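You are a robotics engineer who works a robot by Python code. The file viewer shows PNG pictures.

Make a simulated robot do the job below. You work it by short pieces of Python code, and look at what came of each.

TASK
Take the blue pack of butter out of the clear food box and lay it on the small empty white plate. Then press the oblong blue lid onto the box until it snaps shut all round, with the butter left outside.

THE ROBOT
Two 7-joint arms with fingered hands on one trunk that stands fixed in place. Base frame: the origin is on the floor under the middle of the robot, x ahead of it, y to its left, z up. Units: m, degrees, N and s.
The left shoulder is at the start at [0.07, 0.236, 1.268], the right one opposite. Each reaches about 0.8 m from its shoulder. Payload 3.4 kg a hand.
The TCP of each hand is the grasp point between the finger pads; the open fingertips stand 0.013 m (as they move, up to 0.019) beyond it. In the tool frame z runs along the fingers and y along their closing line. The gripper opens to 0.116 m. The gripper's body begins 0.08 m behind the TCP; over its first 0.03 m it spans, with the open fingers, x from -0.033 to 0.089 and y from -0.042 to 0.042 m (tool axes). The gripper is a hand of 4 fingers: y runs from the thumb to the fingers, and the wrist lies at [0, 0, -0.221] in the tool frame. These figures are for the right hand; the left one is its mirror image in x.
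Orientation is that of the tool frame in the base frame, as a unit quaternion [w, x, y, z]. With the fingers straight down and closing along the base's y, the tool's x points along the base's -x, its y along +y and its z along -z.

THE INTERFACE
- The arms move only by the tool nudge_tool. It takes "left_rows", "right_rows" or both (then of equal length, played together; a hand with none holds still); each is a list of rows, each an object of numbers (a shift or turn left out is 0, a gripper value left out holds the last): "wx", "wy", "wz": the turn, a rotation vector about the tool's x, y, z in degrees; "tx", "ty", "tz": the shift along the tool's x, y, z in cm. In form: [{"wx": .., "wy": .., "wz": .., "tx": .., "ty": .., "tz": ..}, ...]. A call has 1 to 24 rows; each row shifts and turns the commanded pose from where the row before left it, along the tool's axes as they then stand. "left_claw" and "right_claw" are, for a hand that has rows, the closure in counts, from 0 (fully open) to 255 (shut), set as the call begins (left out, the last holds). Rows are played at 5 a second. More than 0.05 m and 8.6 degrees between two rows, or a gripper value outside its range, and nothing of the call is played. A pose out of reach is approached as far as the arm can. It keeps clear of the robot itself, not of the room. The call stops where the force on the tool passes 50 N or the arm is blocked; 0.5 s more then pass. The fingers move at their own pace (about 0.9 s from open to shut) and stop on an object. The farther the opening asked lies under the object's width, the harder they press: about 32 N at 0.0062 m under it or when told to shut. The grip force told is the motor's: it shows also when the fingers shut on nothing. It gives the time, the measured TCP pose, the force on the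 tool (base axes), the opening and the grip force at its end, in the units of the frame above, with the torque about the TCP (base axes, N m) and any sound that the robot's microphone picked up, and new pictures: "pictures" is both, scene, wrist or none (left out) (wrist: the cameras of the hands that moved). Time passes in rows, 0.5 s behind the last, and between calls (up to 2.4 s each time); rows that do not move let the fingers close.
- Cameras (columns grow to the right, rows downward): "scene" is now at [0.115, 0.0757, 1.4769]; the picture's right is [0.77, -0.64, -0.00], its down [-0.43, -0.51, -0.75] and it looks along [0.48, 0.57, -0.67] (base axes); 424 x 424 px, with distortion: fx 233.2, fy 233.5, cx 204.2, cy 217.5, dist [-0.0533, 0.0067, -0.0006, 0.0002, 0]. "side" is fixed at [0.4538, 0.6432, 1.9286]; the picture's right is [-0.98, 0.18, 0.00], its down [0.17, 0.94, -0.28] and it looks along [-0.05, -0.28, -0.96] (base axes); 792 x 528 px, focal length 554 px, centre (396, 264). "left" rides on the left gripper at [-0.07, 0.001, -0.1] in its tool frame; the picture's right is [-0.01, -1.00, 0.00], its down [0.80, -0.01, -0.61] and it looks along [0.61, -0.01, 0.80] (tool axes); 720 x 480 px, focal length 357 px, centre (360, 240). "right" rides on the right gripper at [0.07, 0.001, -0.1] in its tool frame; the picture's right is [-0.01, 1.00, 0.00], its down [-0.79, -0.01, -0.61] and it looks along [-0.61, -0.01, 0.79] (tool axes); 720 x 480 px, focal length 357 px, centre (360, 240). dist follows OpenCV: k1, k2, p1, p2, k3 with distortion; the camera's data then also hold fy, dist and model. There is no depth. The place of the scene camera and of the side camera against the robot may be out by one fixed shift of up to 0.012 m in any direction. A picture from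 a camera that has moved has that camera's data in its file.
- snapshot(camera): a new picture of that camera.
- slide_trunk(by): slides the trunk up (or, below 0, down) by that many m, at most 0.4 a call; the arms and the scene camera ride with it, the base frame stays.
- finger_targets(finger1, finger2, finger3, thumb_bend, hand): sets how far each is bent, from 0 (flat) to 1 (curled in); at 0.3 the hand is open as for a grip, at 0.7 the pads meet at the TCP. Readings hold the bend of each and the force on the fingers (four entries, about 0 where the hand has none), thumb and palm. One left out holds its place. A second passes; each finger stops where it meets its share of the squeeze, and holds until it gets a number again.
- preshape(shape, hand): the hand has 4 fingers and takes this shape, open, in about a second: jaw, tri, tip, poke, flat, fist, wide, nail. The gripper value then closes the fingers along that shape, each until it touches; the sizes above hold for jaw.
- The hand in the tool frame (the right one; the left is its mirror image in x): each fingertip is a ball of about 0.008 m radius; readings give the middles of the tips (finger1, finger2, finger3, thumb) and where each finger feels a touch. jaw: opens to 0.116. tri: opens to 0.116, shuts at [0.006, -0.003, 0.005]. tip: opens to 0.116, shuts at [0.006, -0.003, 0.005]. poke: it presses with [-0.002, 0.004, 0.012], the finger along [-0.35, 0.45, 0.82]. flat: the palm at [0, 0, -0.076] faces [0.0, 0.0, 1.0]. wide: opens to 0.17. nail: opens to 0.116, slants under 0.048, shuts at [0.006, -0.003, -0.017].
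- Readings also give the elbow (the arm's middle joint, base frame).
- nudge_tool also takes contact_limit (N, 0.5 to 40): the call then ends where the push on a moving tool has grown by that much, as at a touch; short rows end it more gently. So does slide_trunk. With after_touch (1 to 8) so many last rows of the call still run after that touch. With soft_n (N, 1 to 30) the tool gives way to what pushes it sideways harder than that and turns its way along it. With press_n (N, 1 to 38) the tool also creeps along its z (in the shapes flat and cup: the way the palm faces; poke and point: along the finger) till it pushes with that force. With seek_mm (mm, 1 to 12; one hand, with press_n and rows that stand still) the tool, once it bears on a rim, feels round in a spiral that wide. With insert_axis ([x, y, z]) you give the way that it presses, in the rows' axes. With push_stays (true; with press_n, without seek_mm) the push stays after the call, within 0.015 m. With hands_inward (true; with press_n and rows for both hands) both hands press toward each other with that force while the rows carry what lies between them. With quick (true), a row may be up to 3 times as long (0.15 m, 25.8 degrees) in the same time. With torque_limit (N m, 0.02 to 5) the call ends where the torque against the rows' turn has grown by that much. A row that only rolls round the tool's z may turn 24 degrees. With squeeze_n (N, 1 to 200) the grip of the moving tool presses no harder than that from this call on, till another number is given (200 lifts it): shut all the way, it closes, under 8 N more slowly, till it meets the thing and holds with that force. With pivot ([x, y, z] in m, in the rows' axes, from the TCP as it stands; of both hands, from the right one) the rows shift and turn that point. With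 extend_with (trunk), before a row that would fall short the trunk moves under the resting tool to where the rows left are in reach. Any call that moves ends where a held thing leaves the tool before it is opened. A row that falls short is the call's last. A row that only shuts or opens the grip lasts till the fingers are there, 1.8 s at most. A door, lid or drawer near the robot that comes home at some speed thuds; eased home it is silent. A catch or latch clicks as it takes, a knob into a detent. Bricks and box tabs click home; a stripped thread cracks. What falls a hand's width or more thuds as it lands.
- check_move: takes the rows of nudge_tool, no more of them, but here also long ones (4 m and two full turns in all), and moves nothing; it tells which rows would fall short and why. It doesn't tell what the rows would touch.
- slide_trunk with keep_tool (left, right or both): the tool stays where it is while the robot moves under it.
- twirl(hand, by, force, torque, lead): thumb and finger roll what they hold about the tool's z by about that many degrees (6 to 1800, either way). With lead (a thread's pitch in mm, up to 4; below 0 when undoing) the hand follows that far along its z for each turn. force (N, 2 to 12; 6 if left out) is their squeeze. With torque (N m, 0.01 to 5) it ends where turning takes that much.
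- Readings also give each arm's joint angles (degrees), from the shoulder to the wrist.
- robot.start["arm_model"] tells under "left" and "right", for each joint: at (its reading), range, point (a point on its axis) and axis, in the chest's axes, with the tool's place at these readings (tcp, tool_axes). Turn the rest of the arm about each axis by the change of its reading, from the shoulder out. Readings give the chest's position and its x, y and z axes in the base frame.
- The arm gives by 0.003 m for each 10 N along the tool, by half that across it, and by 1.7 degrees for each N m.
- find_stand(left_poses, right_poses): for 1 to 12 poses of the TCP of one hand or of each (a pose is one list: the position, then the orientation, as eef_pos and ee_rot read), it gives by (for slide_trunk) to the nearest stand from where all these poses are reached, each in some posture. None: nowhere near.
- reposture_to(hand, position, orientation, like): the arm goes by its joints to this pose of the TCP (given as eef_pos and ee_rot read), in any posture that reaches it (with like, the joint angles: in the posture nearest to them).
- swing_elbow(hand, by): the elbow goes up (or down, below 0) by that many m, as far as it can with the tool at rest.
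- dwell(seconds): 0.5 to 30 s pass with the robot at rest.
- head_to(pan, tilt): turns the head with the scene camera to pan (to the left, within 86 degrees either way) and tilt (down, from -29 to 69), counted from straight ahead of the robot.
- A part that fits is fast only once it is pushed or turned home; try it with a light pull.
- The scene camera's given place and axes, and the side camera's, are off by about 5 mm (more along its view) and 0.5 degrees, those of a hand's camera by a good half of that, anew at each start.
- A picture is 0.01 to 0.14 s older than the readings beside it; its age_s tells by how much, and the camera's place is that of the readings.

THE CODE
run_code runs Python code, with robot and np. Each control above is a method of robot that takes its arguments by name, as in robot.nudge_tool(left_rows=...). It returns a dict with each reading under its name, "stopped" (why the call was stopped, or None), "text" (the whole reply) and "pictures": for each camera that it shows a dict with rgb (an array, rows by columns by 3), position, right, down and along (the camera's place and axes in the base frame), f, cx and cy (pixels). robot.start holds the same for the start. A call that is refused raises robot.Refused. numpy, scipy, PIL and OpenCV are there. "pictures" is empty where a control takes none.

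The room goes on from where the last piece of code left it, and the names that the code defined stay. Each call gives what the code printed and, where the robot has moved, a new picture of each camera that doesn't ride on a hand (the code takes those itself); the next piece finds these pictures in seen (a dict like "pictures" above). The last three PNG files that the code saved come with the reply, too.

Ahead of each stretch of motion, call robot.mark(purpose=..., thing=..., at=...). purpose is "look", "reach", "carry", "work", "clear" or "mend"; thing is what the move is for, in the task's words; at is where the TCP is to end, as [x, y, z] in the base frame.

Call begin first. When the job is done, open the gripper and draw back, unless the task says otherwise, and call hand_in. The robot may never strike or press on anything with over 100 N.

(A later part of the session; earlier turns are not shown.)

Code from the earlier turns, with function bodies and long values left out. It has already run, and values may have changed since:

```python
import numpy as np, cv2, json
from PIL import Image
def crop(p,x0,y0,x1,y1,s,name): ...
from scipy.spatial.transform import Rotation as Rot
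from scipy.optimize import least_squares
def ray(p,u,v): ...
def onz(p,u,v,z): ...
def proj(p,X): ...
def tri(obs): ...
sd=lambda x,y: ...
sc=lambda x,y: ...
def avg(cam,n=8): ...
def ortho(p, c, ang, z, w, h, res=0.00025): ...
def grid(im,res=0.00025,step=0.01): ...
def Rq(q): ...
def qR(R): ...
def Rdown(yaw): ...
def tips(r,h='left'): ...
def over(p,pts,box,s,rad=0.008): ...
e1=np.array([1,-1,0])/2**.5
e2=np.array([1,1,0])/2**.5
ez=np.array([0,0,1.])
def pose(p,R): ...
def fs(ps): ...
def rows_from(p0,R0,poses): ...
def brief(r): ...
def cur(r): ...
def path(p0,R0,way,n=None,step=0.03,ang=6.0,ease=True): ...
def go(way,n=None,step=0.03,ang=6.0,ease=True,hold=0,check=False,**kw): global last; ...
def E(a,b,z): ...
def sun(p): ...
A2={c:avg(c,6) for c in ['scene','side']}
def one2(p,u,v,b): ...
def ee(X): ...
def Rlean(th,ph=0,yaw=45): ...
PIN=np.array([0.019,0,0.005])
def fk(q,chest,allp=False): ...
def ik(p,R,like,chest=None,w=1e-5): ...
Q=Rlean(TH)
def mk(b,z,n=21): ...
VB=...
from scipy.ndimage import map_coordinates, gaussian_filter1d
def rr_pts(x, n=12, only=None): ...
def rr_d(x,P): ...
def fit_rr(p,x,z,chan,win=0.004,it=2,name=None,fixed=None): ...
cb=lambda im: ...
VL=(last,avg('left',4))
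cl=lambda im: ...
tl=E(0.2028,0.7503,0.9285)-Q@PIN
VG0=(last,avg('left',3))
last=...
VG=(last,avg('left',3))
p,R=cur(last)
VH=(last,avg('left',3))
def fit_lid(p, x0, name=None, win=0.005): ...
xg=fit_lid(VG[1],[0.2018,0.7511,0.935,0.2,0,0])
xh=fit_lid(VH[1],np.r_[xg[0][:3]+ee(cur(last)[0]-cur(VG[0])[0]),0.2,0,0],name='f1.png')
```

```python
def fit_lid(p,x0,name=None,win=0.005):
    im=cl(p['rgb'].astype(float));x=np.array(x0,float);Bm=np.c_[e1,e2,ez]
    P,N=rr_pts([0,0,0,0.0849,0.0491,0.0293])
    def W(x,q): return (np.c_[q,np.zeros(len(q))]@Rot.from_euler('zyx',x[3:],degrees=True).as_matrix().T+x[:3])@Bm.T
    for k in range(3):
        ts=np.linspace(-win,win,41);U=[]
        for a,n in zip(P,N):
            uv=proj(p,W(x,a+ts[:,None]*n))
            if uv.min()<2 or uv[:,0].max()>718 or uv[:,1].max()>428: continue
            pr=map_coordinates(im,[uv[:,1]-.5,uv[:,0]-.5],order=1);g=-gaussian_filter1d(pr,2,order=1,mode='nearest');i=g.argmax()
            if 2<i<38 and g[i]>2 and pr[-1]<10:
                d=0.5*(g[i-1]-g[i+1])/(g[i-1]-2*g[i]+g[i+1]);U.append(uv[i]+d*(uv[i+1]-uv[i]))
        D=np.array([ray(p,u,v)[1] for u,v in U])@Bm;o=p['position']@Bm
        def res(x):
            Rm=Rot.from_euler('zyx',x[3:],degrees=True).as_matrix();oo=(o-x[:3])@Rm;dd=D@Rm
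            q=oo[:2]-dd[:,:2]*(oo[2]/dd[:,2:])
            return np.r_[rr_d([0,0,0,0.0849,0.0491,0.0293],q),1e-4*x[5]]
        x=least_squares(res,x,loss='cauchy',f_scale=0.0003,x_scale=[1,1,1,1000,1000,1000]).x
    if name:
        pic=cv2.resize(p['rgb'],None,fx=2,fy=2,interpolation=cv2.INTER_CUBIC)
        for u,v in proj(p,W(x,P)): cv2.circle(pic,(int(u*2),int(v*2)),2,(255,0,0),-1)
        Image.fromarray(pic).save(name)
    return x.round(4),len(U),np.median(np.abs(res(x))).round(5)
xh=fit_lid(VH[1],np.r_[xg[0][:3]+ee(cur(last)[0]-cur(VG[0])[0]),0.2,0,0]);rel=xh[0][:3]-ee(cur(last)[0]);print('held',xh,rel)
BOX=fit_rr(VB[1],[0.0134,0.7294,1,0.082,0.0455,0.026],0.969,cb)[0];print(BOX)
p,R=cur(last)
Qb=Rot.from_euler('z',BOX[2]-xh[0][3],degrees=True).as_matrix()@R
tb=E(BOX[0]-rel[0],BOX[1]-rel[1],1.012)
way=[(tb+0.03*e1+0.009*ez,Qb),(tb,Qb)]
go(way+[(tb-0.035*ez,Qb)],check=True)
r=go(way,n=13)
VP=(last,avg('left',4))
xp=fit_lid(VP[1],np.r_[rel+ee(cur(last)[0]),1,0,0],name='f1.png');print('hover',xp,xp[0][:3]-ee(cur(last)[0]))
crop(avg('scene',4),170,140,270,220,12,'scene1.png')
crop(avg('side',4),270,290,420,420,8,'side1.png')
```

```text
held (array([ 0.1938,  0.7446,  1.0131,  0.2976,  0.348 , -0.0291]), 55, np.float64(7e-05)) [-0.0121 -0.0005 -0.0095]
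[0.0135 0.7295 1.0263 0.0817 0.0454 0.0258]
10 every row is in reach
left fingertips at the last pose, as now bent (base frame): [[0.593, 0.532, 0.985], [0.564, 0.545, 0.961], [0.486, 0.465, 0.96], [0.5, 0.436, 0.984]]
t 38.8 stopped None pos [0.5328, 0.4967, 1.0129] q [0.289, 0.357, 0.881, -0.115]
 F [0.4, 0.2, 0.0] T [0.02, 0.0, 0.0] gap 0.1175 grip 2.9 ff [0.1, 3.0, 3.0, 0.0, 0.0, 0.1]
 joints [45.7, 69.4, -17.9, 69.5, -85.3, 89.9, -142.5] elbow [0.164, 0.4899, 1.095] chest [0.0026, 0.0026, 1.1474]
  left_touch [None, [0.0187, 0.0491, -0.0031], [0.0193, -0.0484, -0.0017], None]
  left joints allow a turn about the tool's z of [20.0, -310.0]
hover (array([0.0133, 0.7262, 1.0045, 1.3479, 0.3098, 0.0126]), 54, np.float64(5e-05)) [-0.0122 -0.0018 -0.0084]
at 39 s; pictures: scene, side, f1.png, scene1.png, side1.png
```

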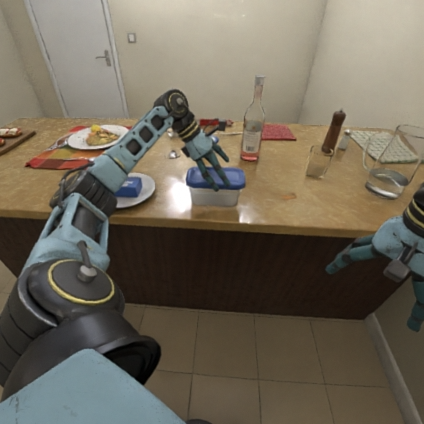

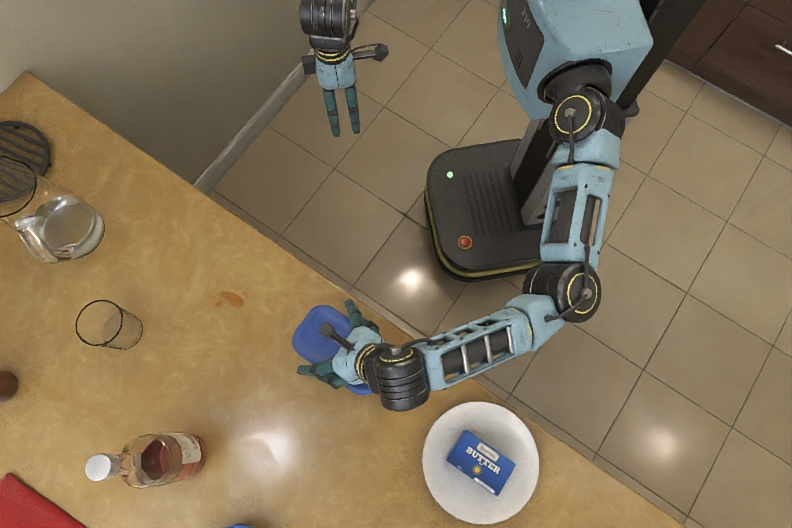

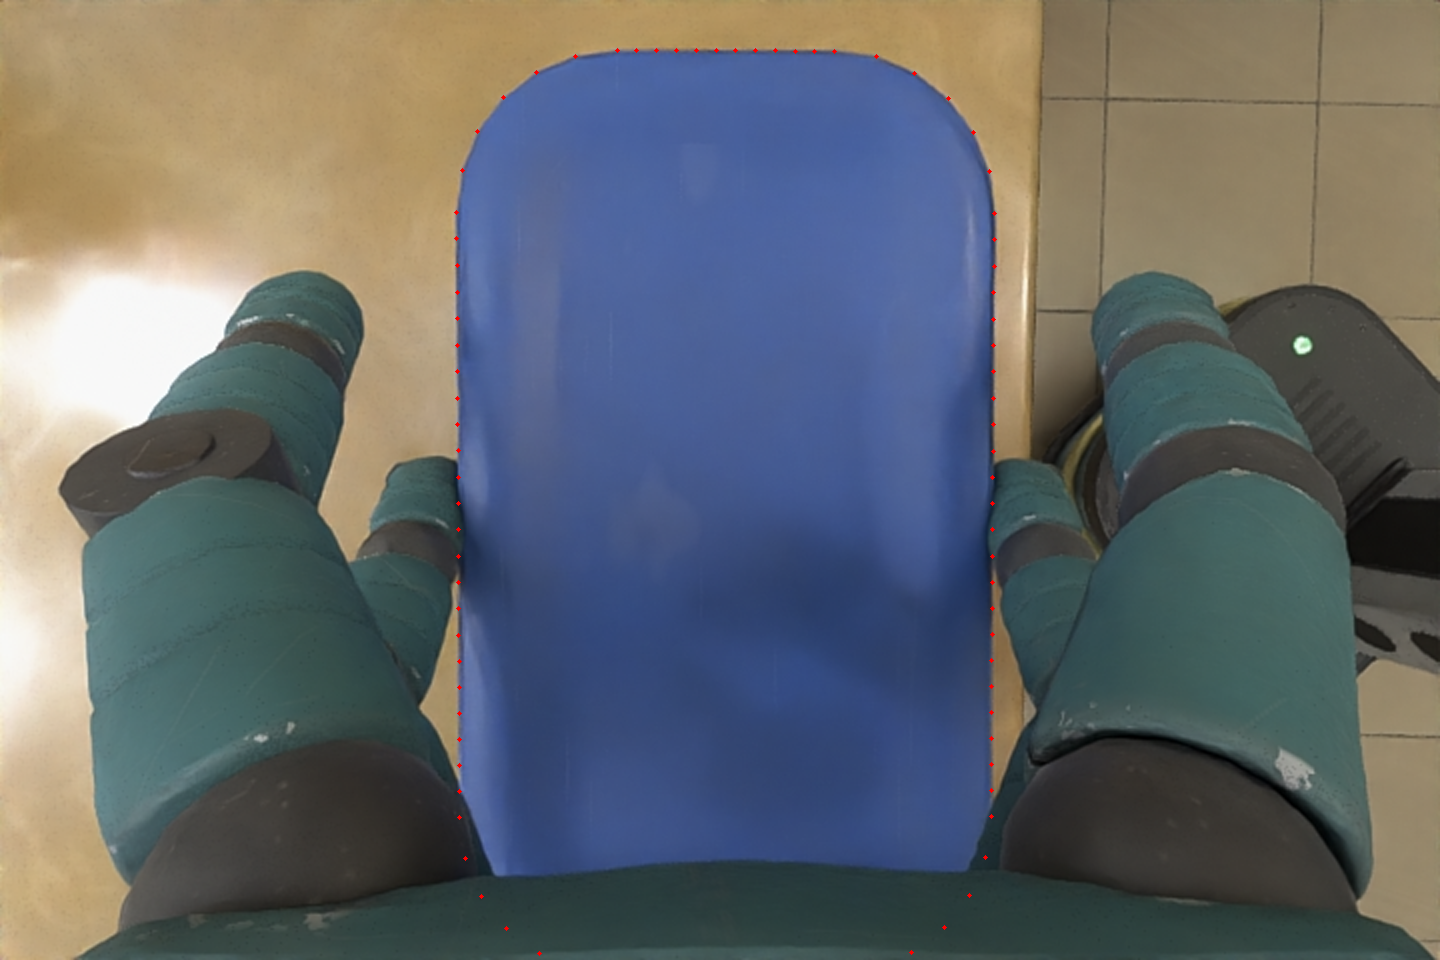

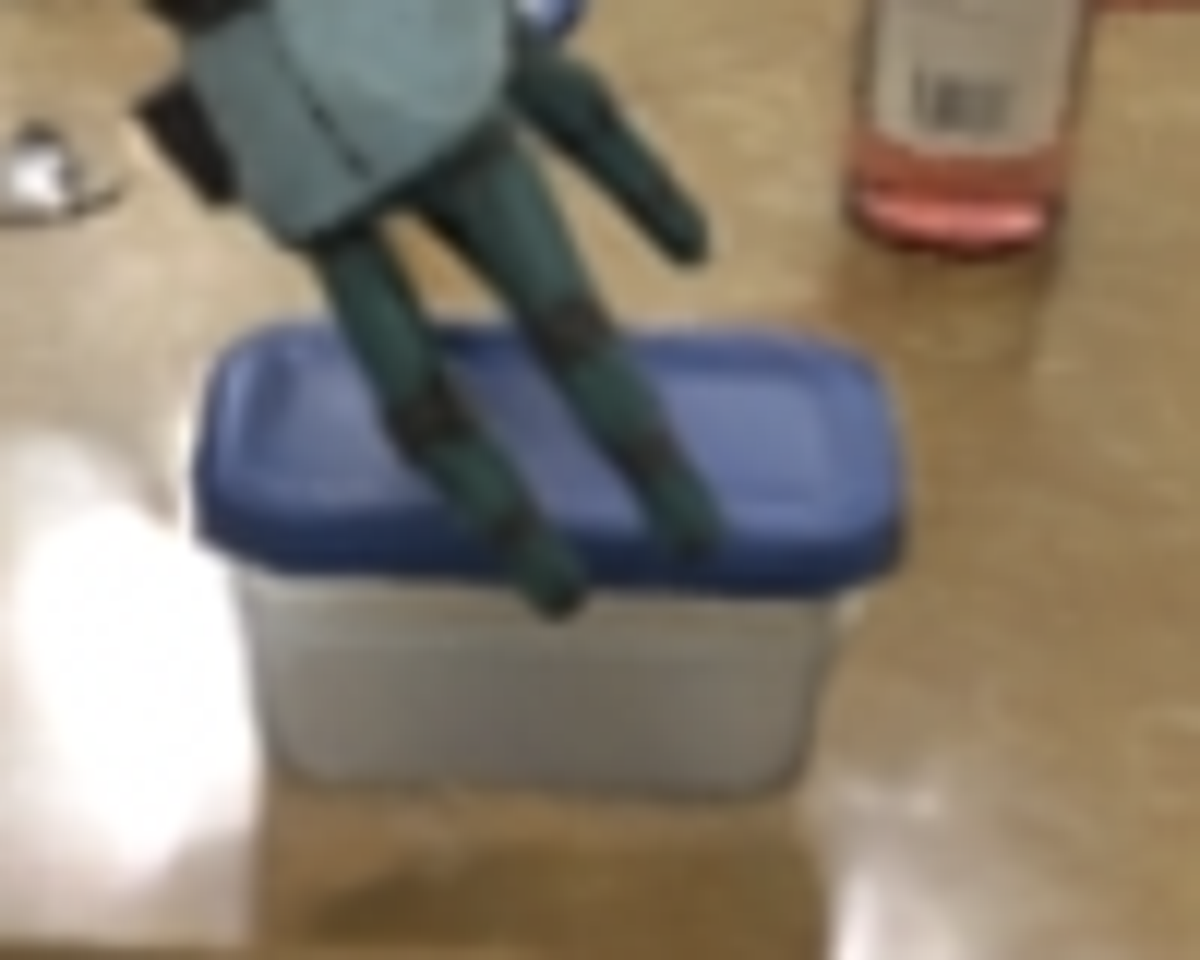

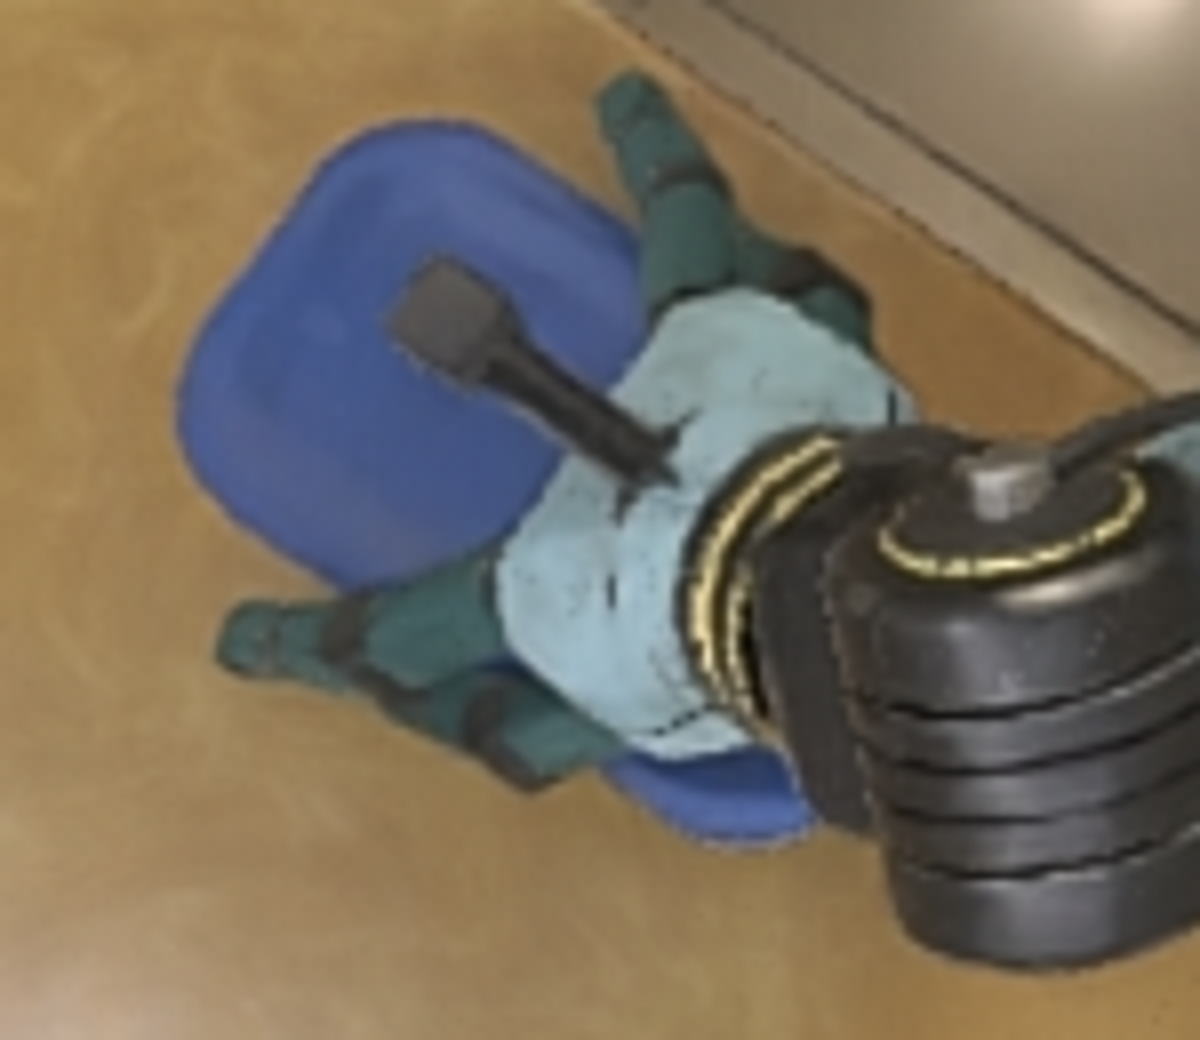

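```python
def fit_side(p,x,z,win=0.004):
    im=cl(p['rgb'].astype(float));x=np.array(x,float)
    for k in range(3):
        P,N=rr_pts(x,20);ts=np.linspace(-win,win,41);Ed=[]
        for a,n in zip(P,N):
            q=a+ts[:,None]*n;uv=proj(p,q[:,:1]*e1+q[:,1:]*e2+z*ez)-0.5
            pr=map_coordinates(im,[uv[:,1],uv[:,0]],order=1)
            if pr[0]>45 and pr[-1]<-55:
                h=(pr[0]+pr[-1])/2;i=np.argmax(pr<h);Ed.append(q[i-1]+(q[i]-q[i-1])*(pr[i-1]-h)/(pr[i-1]-pr[i]))
        Ed=np.array(Ed)
        x[:3]=least_squares(lambda y:rr_d(np.r_[y,x[3:]],Ed),x[:3],loss='cauchy',f_scale=0.0004,x_scale=[1,1,1000]).x
    return x.round(4),len(Ed),np.median(np.abs(rr_d(x,Ed))).round(5)
Sd=avg('side',6)
print('box side',fit_rr(A2['side'],[0.009,0.7285,0.6,0.081,0.045,0.0255],0.961,cb))
for z in (0.993,0.995,0.997): print('lid side',z,fit_side(Sd,[0.009,0.727,0.8,0.0849,0.0489,0.030],z))
def edge_line(p,vs):
    im=p['rgb'].astype(float);c=im[...,0]-im[...,2]+0.5*im[...,0];out=[]
    for v in vs:
        g=-gaussian_filter1d(c[v-2:v+3].mean(0),1,order=1);i=498+g[498:528].argmax() if p is not VB[1] else 490+g[490:510].argmax()
        d=0.5*(g[i-1]-g[i+1])/(g[i-1]-2*g[i]+g[i+1]);out.append(ee(onz(p,i+d+.5,v+.5,0.91)))
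    out=np.array(out);k=np.polyfit(out[:,0],out[:,1],1);return np.degrees(k[0]).round(2),np.polyval(k,0.0135).round(4)
print('edge then',edge_line(VB[1],range(5,200,5)),'now',edge_line(VP[1],range(5,200,5)))
res=0.0004
def hp(p,c,w,h):
    g=ortho(p,c,-45,0.91,w,h,res).astype(np.float32).mean(2);return cv2.GaussianBlur(g,(0,0),1.5)-cv2.GaussianBlur(g,(0,0),10)
c=E(0.135,0.885,0)[:2]
a=hp(VB[1],c,0.05,0.12);b=hp(VP[1],c,0.07,0.14)
m=cv2.matchTemplate(b,a,cv2.TM_CCOEFF_NORMED);j,i=np.unravel_index(m.argmax(),m.shape)
print('grain shift now-then e1,e2',(i-(m.shape[1]-1)/2)*res,-(j-(m.shape[0]-1)/2)*res,m.max())
Image.fromarray(np.clip(128+25*np.hstack([hp(VB[1],c,0.07,0.14),b]),0,255).astype(np.uint8)).resize((1050,1050)).save('g.png')
```

```text
box side (array([0.0091, 0.7285, 0.6927, 0.0811, 0.0451, 0.0254]), 92, np.float64(0.00019))
lid side 0.993 (array([0.0103, 0.7253, 1.0764, 0.0849, 0.0489, 0.03  ]), 53, np.float64(0.00012))
lid side 0.995 (array([0.0098, 0.7253, 1.1622, 0.0849, 0.0489, 0.03  ]), 52, np.float64(0.00014))
lid side 0.997 (array([0.0094, 0.7253, 1.2381, 0.0849, 0.0489, 0.03  ]), 53, np.float64(0.00019))
edge then (np.float64(-0.29), np.float64(0.6318)) now (np.float64(-0.23), np.float64(0.6307))
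grain shift now-then e1,e2 -0.0024000000000000002 0.0008 0.5184984
at 39 s; pictures: g.png
```

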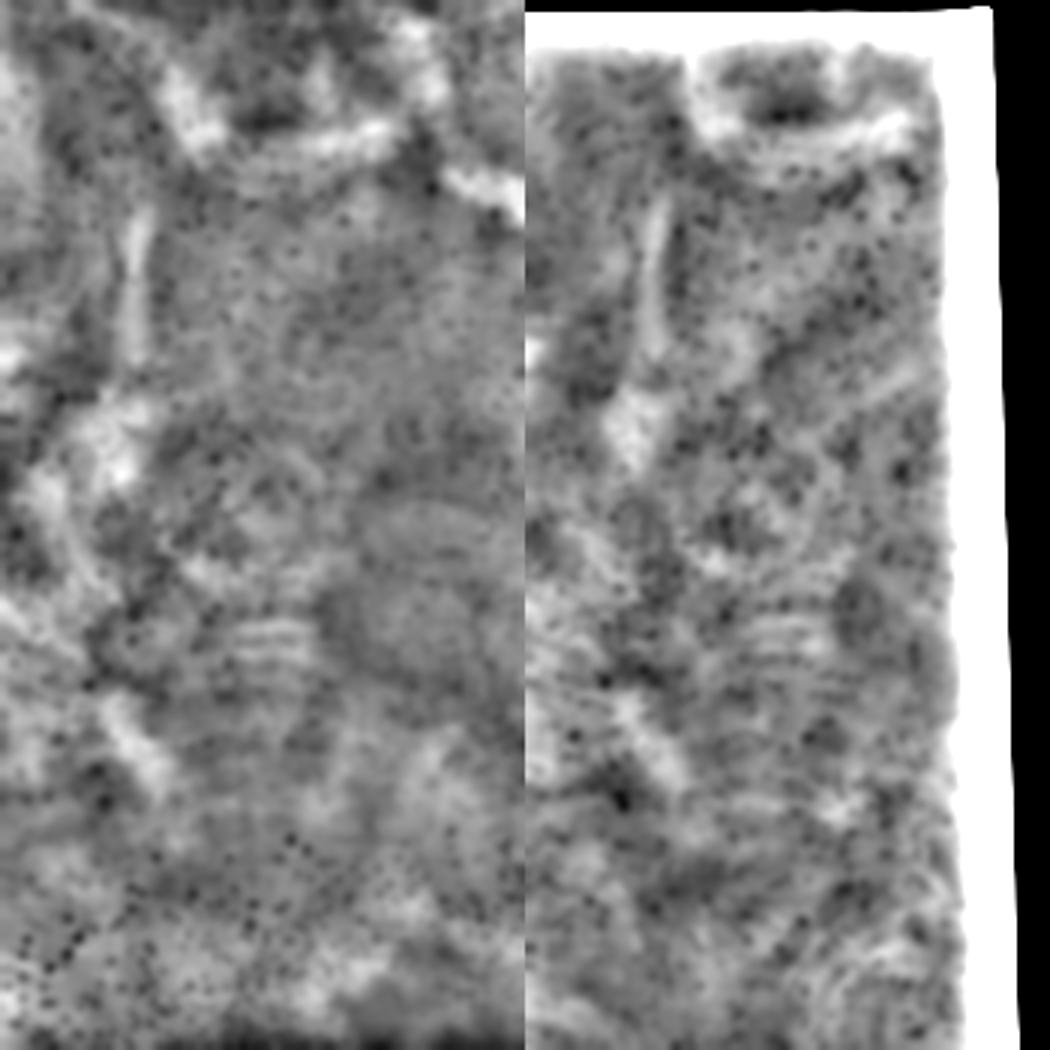

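```python
p,R=cur(last)
Qc=Rot.from_euler('z',-0.35,degrees=True).as_matrix()@R
d=-0.0007*e1+0.0031*e2
ps=[(p+d*0.8-0.002*ez,Qc),(p+d-0.004*ez,Qc)]+[(p+d-(0.004+0.003*k)*ez,Qc) for k in range(1,11)]
last=robot.nudge_tool(left_rows=rows_from(p,R,ps),contact_limit=2);brief(last)
VS=(last,avg('left',4))
xs=fit_lid(VS[1],np.r_[rel+ee(cur(last)[0]),1,0,0],name='f1.png');print('lid',xs,xs[0][:3]-ee(cur(last)[0]))
Sd=avg('side',6);print('lid side',fit_side(Sd,[0.009,0.7285,0.8,0.0849,0.0489,0.030],xs[0][2]-0.009))
crop(avg('scene',6),170,140,270,220,12,'scene1.png')
```

```text
t 41.8 stopped stopped in row 12 (left hand): the force on the tool changed by as much as was asked; the commanded pose now lies on the row's line, as far along as the tool got pos [0.5334, 0.5001, 0.9843] q [0.287, 0.361, 0.879, -0.117]
 F [0.1, 0.3, 0.7] T [0.01, -0.01, -0.02] gap 0.1175 grip 3.5 ff [0.0, 3.0, 2.9, 0.0, 0.0, 0.0]
 joints [42.0, 69.2, -18.0, 68.3, -84.5, 87.0, -145.6] elbow [0.1619, 0.4881, 1.0874] chest [0.0025, 0.0024, 1.1473]
  left_touch [None, [0.0194, 0.0493, -0.0033], [0.0186, -0.0489, -0.0029], None]
  left joints allow a turn about the tool's z of [20.0, -320.0]
  stopped in row 12 (left hand) the force on the tool changed by as much as was asked; the commanded pose now lies on the row's line, as far along as the tool got
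lid (array([ 0.0133,  0.7297,  0.9764,  0.8098, -0.1289, -0.0508]), 55, np.float64(9e-05)) [-0.0102 -0.0011 -0.0079]
lid side (array([0.0079, 0.7287, 0.5793, 0.0849, 0.0489, 0.03  ]), 54, np.float64(0.0002))
at 42 s; pictures: scene, side, f1.png, scene1.png
```

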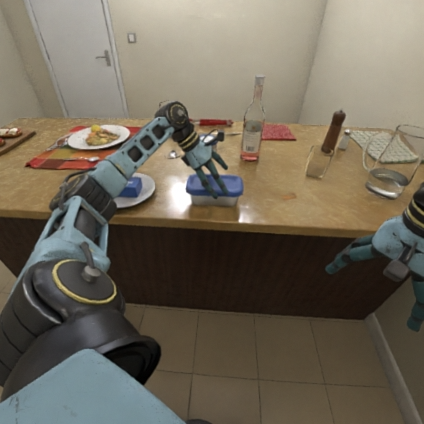

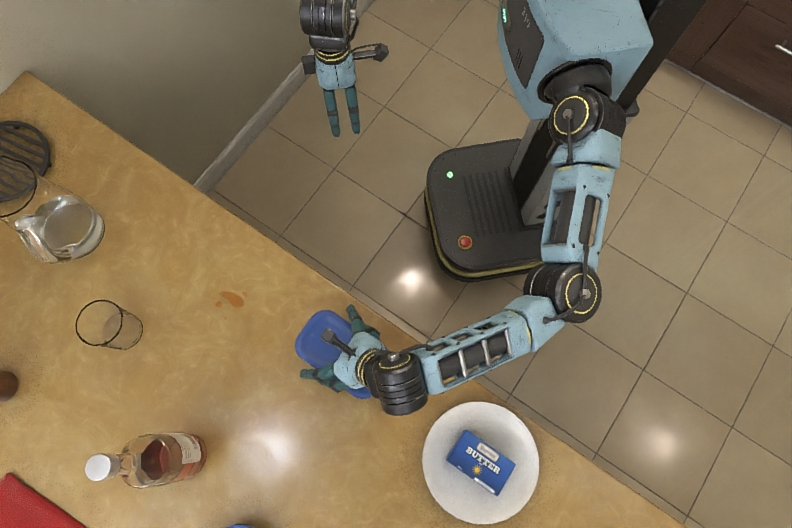

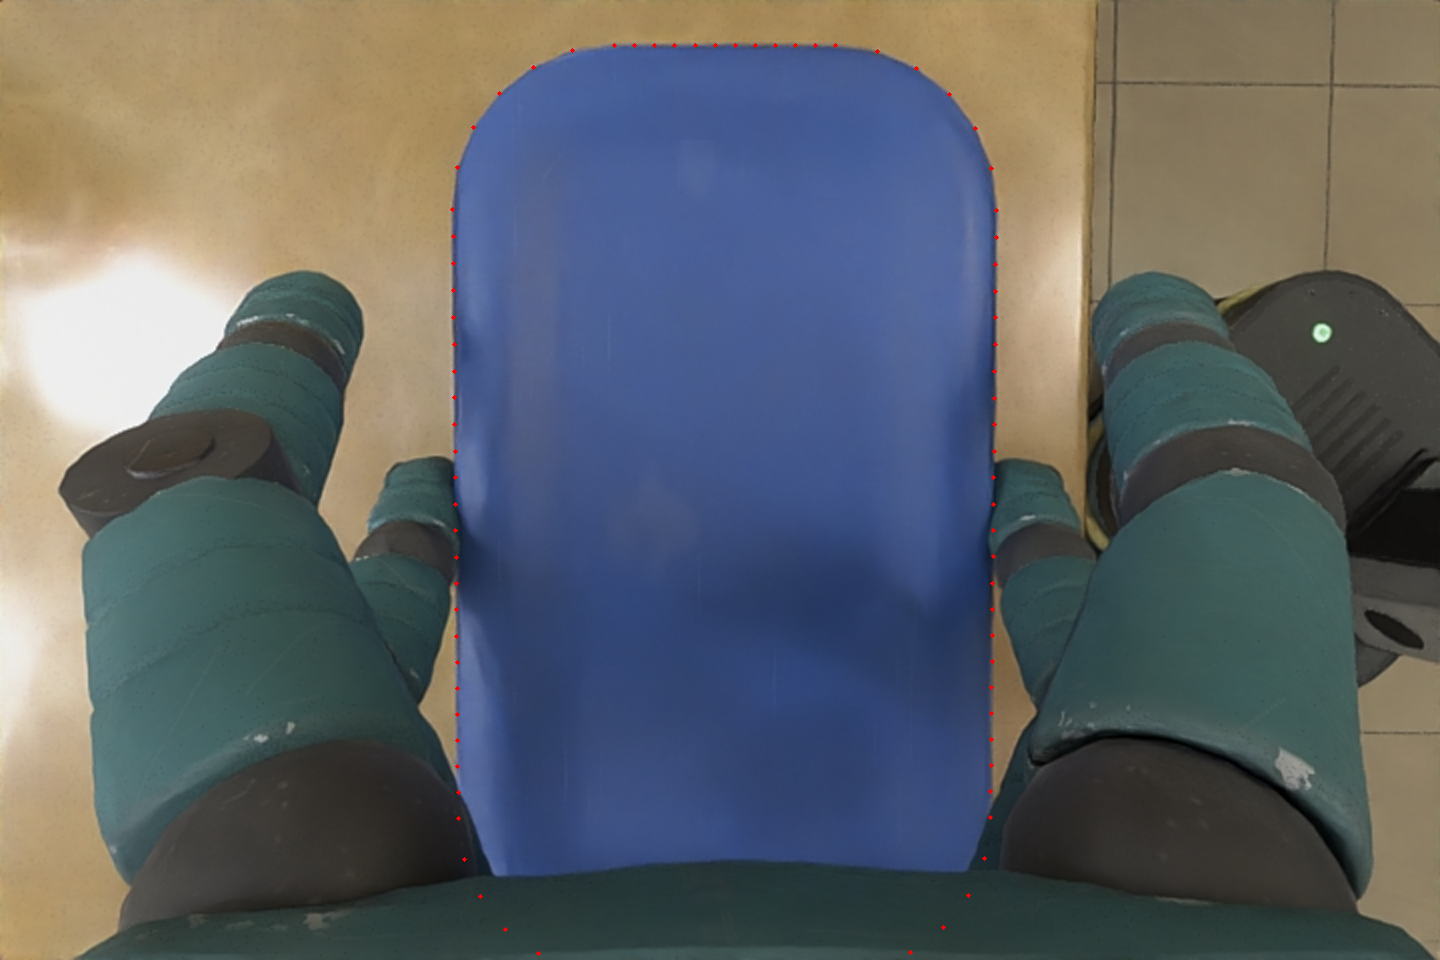

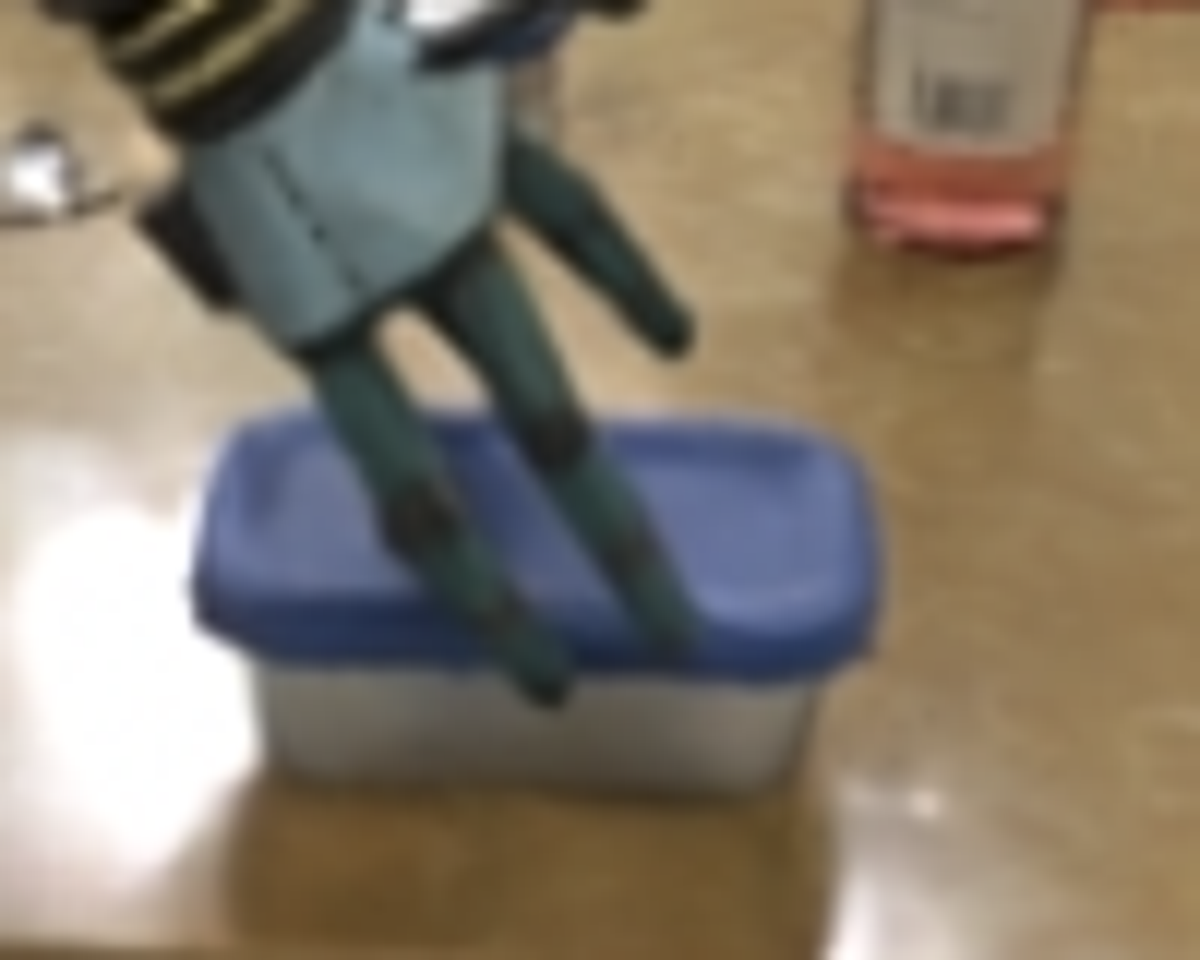

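```python
p,R=cur(last)
Qp=Rdown(135.7);cen=lambda z:E(0.012,0.7300,z)
way=[(p+0.03*ez,R),(cen(1.02)+0.005*e1,Rlean(16,0,92)),(cen(0.999),Qp),(cen(0.975),Qp)]
go(way,check=True)
robot.mark(purpose='clear',thing='oblong blue lid',at=[float(v) for v in p+0.03*ez])
rows=[dict(tx=0.0)]+rows_from(p,R,path(p,R,[(p+0.03*ez,R)],n=3))
last=robot.nudge_tool(left_rows=rows,left_claw=0,squeeze_n=200);brief(last)
VR=(last,avg('left',3))
xr=fit_lid(VR[1],xs[0],name='f1.png');print('lid released',xr)
robot.mark(purpose='reach',thing='oblong blue lid',at=[float(v) for v in cen(0.989)])
r=go(way[1:3],ang=7.0,n=16,left_claw=44)
VU=(last,avg('left',3))
Image.fromarray(over(VU[1],tips(last),(0,0,720,480),2)).save('l1.png')
print([ee(t) for t in tips(last)])
SC0=avg('scene',8);crop(SC0,170,140,270,220,12,'scene1.png')
```

```text
23 every row is in reach
left fingertips at the last pose, as now bent (base frame): [[0.492, 0.567, 0.97], [0.473, 0.533, 0.968], [0.553, 0.455, 0.968], [0.587, 0.474, 0.97]]
t 43.1 stopped None pos [0.5347, 0.4992, 1.015] q [0.287, 0.36, 0.88, -0.116]
 F [0.3, -0.1, -0.1] T [-0.03, 0.01, 0.0] gap 0.1155 grip 0.1 ff [0.0, 0.0, 0.1, 0.0, 0.0, 0.0]
 joints [47.7, 68.8, -18.8, 67.7, -85.9, 91.1, -143.7] elbow [0.1662, 0.4887, 1.0977] chest [0.0026, 0.0024, 1.1474]
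  left joints allow a turn about the tool's z of [20.0, -310.0]
lid released (array([ 0.0126,  0.7306,  0.9761,  0.843 ,  0.1381, -0.2597]), 75, np.float64(7e-05))
t 46.8 stopped None pos [0.5242, 0.5082, 0.997] q [0.0, -0.388, 0.922, 0.0]
 F [-0.4, -0.6, -0.2] T [-0.01, 0.02, -0.02] gap 0.0963 grip 0.0 ff [0.0, 0.0, 0.1, 0.0, 0.1, 0.1]
 joints [74.0, 55.7, -43.2, 58.8, -116.8, 112.4, -50.3] elbow [0.2401, 0.4537, 1.1177] chest [0.0042, 0.0008, 1.1446]
  left joints allow a turn about the tool's z of [120.0, -220.0]
[array([-0.0446,  0.7483,  0.9917]), array([-0.0446,  0.7103,  0.9932]), array([0.0675, 0.7115, 0.9921]), array([0.068 , 0.7497, 0.9916])]
at 47 s; pictures: scene, side, f1.png, l1.png, scene1.png
```

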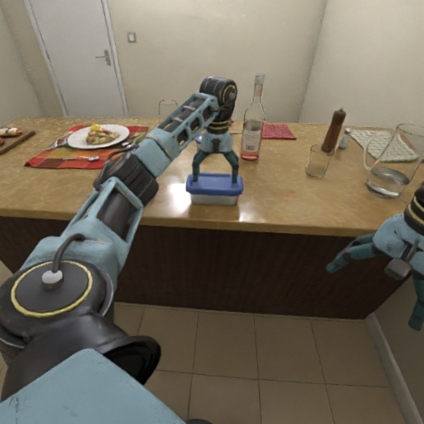

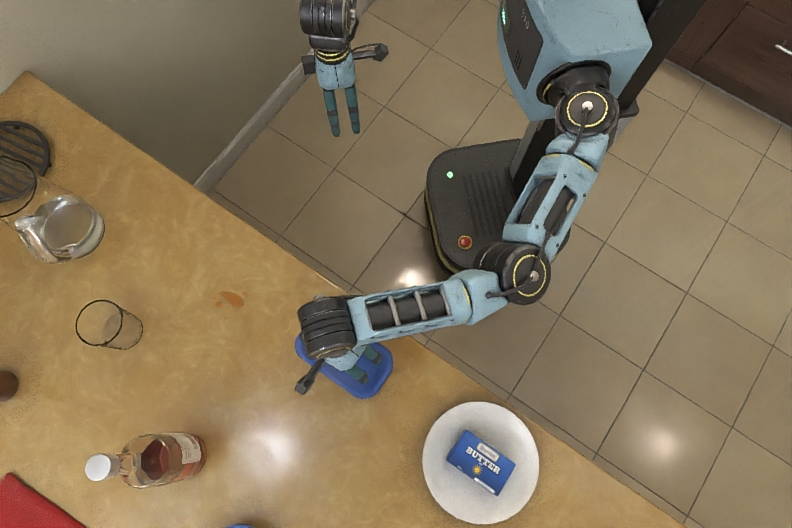

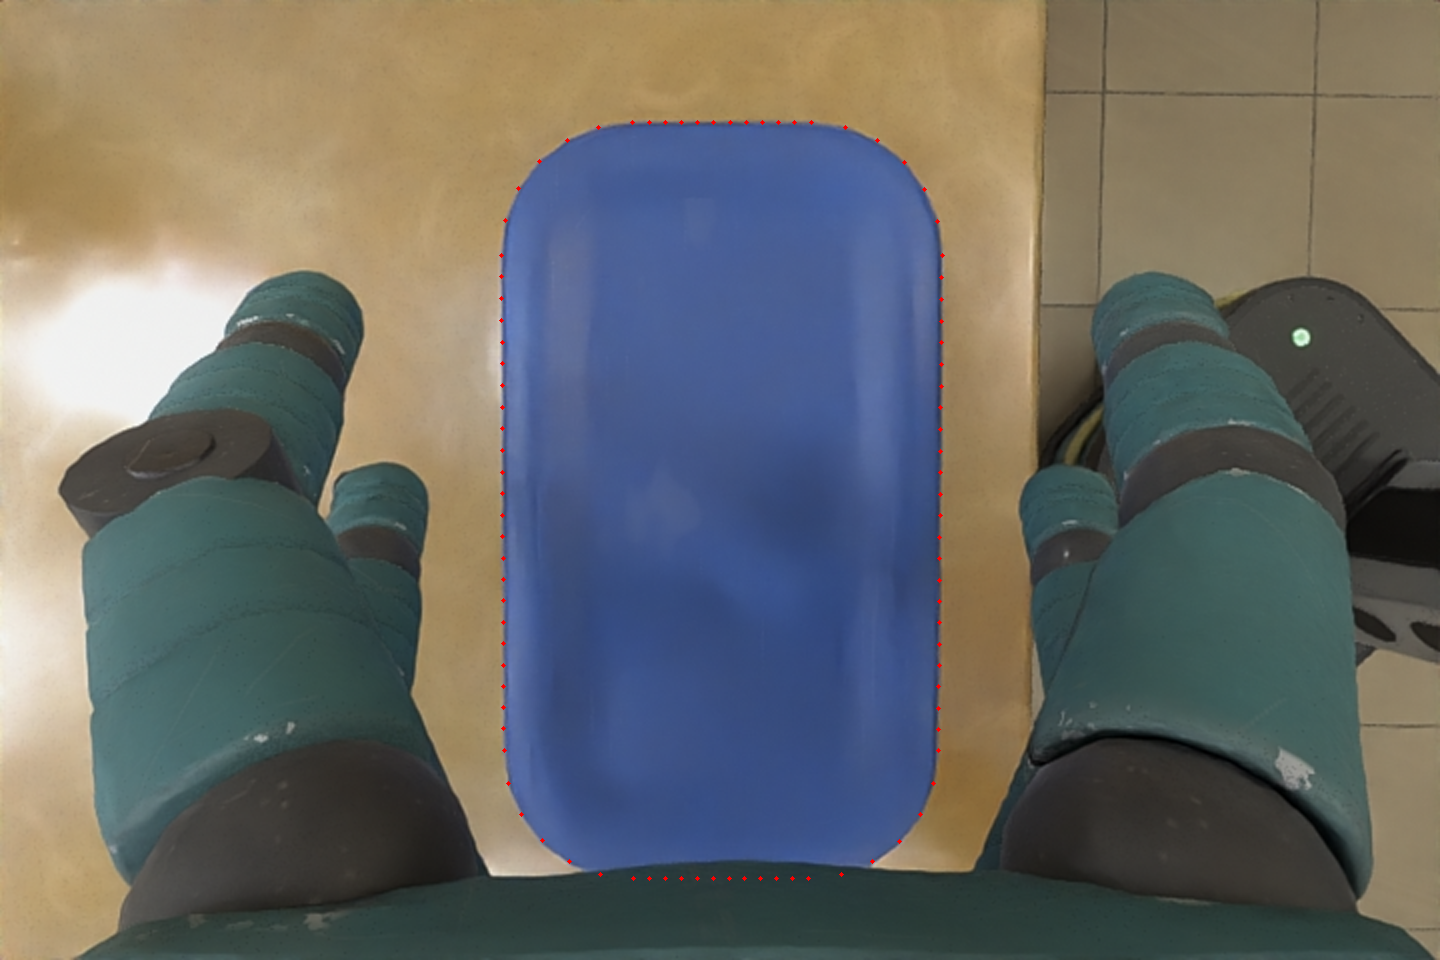

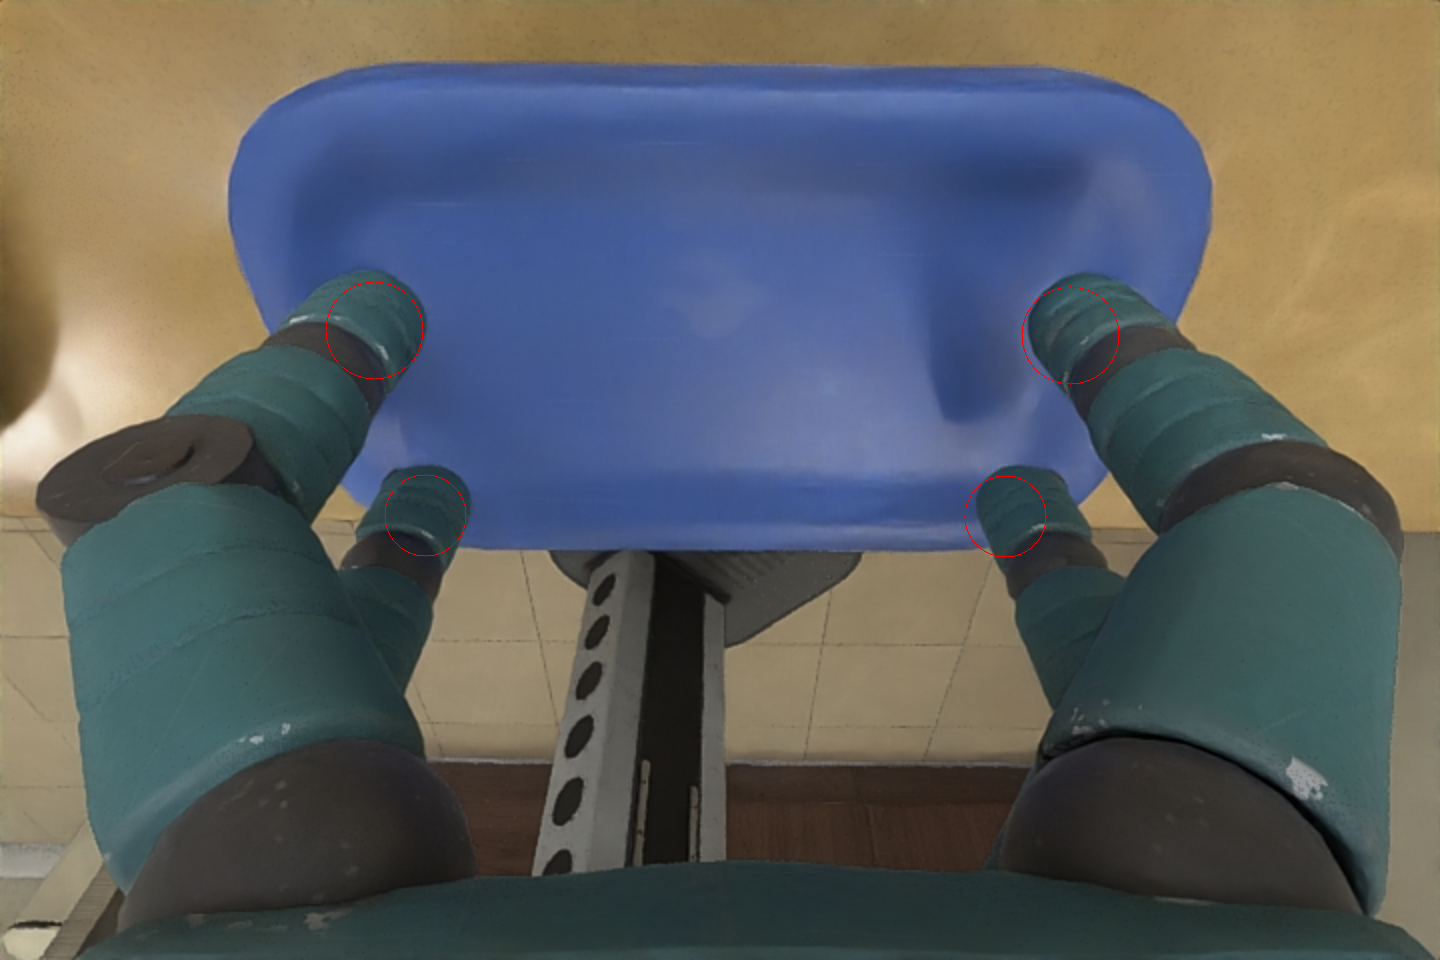

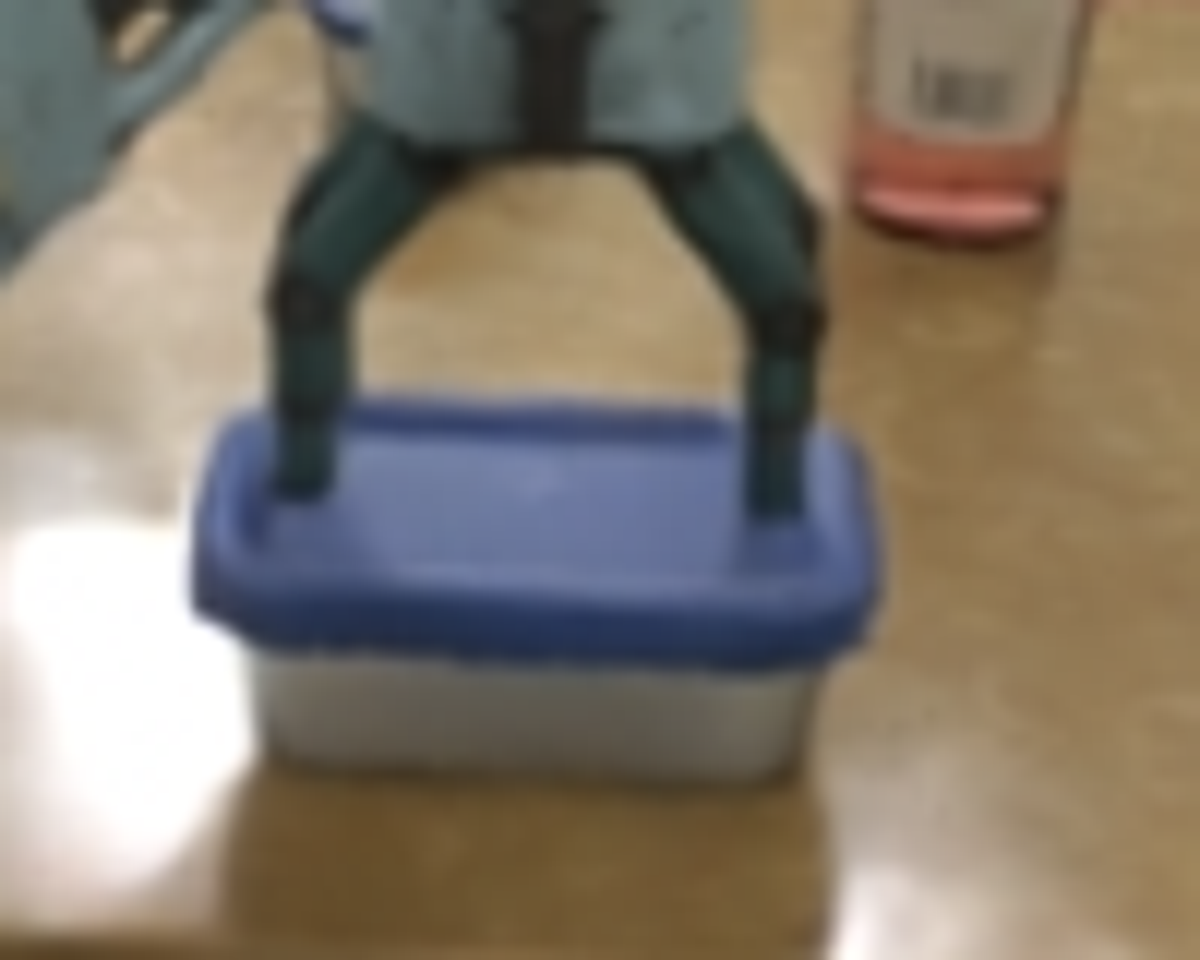

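```python
robot.mark(purpose='work',thing='oblong blue lid',at=[float(v) for v in cen(0.984)])
last=robot.nudge_tool(left_rows=[dict(tz=0.3)]*6,contact_limit=3);brief(last)
z_touch=last['left_eef_pos'][2]
VT=(last,avg('left',3));SdT=avg('side',6);ScT=avg('scene',8)
last=robot.nudge_tool(left_rows=[dict(tx=0.0)]*8,press_n=36);brief(last)
print(last['text'])
VQ=(last,avg('left',3));SdQ=avg('side',6);ScQ=avg('scene',8)
for nm,v in [('up',VU),('touch',VT),('pressed',VQ)]:
    print(nm,fit_lid(v[1],[0.012,0.731,0.974,0.8,0,0],name='f1.png'),cur(v[0])[0][2])
a=[np.array(Image.fromarray(s['rgb'][165:215,178:252]).resize((888,600),Image.BICUBIC)) for s in (ScT,ScQ)]
Image.fromarray(np.vstack(a)).save('scene1.png')
```

```text
t 48.5 stopped stopped in row 6 (left hand): the force on the tool changed by as much as was asked; the commanded pose now lies on the row's line, as far along as the tool got pos [0.5235, 0.5072, 0.986] q [0.0, -0.388, 0.922, 0.0]
 F [-0.4, -0.1, 1.4] T [-0.02, 0.0, -0.03] gap 0.0962 grip 0.0 ff [0.2, 0.1, 0.3, 0.0, 0.4, 0.0]
 joints [72.0, 56.2, -43.3, 59.6, -116.1, 110.8, -50.0] elbow [0.2358, 0.4541, 1.1133] chest [0.0039, 0.0006, 1.1446]
  left_touch [[-0.0191, 0.0563, 0.0112], None, [0.0192, -0.0559, 0.012], [-0.0185, -0.0556, 0.0118]]
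  left joints allow a turn about the tool's z of [120.0, -220.0]
  stopped in row 6 (left hand) the force on the tool changed by as much as was asked; the commanded pose now lies on the row's line, as far along as the tool got
t 50.5 stopped None pos [0.5227, 0.5066, 0.9845] q [0.004, -0.387, 0.922, 0.001]
 F [7.4, 6.8, 36.2] T [0.09, 0.37, -0.03] gap 0.0951 grip 0.1 ff [6.6, 14.6, 10.5, 0.1, 5.1, 0.0]
 joints [71.8, 56.1, -43.5, 59.0, -116.3, 109.9, -50.4] elbow [0.2359, 0.4533, 1.116] chest [0.0002, -0.0015, 1.1459]
  left_mean force [5.19, 5.17, 28.15]
  left_touch [[-0.0165, 0.0608, 0.0112], [0.02, 0.0624, 0.0113], [0.0201, -0.0623, 0.0106], [-0.0155, -0.0609, 0.0116]]
  right_mean force [-0.07, 0.14, 0.11]
  left joints allow a turn about the tool's z of [120.0, -220.0]
  heard snap
time: 50.5
left_eef_pos: [0.5227, 0.5066, 0.9845]
left_ee_rot: [0.004, -0.387, 0.922, 0.001]
left_ft_force: [7.4, 6.8, 36.2]
left_mean force: [5.19, 5.17, 28.15]
left_ft_torque: [0.09, 0.37, -0.03]
left_finger_gap: 0.0951
left_grasp_force: 0.1
left_shape: jaw
left_bend: [0.37, 0.36, 0.37, 0.37]
left_finger forces: [6.6, 14.6, 10.5, 0.1, 5.1, 0.0]
left_fingertips: [[-0.0194, 0.0559, 0.0037], [0.0186, 0.0571, 0.0039], [0.0188, -0.0557, 0.0046], [-0.019, -0.0569, 0.0054]]
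left_touch: [[-0.0165, 0.0608, 0.0112], [0.02, 0.0624, 0.0113], [0.0201, -0.0623, 0.0106], [-0.0155, -0.0609, 0.0116]]
left_joint angles: [71.8, 56.1, -43.5, 59.0, -116.3, 109.9, -50.4]
left_elbow: [0.2359, 0.4533, 1.116]
right_eef_pos: [0.4543, 0.047, 1.0379]
right_ee_rot: [0.001, -0.001, 1.0, 0.0]
right_ft_force: [-0.1, -0.7, 0.2]
right_mean force: [-0.07, 0.14, 0.11]
right_ft_torque: [-0.03, 0.01, 0.03]
right_finger_gap: 0.1155
right_grasp_force: 0.2
right_shape: jaw
right_bend: [0.3, 0.3, 0.3, 0.3]
right_finger forces: [0.0, 0.1, 0.0, 0.0, 0.1, 0.0]
right_fingertips: [[0.0192, 0.0662, 0.0049], [-0.0183, 0.0654, 0.005], [-0.0193, -0.0657, 0.0053], [0.0194, -0.067, 0.0046]]
right_joint angles: [92.4, 2.1, -71.8, 75.4, -92.3, 108.3, 163.3]
right_elbow: [0.3435, -0.2182, 1.1659]
left joints allow a turn about the tool's z of: [120.0, -220.0]
trunk travel left (down, up): [-0.651, 0.289]
chest position: [0.0002, -0.0015, 1.1459]
chest axes: [[1.0, 0.0, 0.0], [0.0, 1.0, 0.0013], [0.0, -0.0013, 1.0]]
head pan, tilt: [50.0, 41.7]
heard: snap
up (array([ 0.0116,  0.7354,  0.9748,  0.8617,  0.0746, -1.3547]), 72, np.float64(0.00011)) 0.997
touch (array([ 0.0108,  0.7364,  0.9765,  0.8685, -0.1045, -1.4451]), 72, np.float64(0.0001)) 0.986
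pressed (array([ 0.0102,  0.7345,  0.9762,  0.8702, -0.0879, -1.2051]), 72, np.float64(0.00012)) 0.9845
at 51 s; pictures: scene, side, f1.png, scene1.png
```

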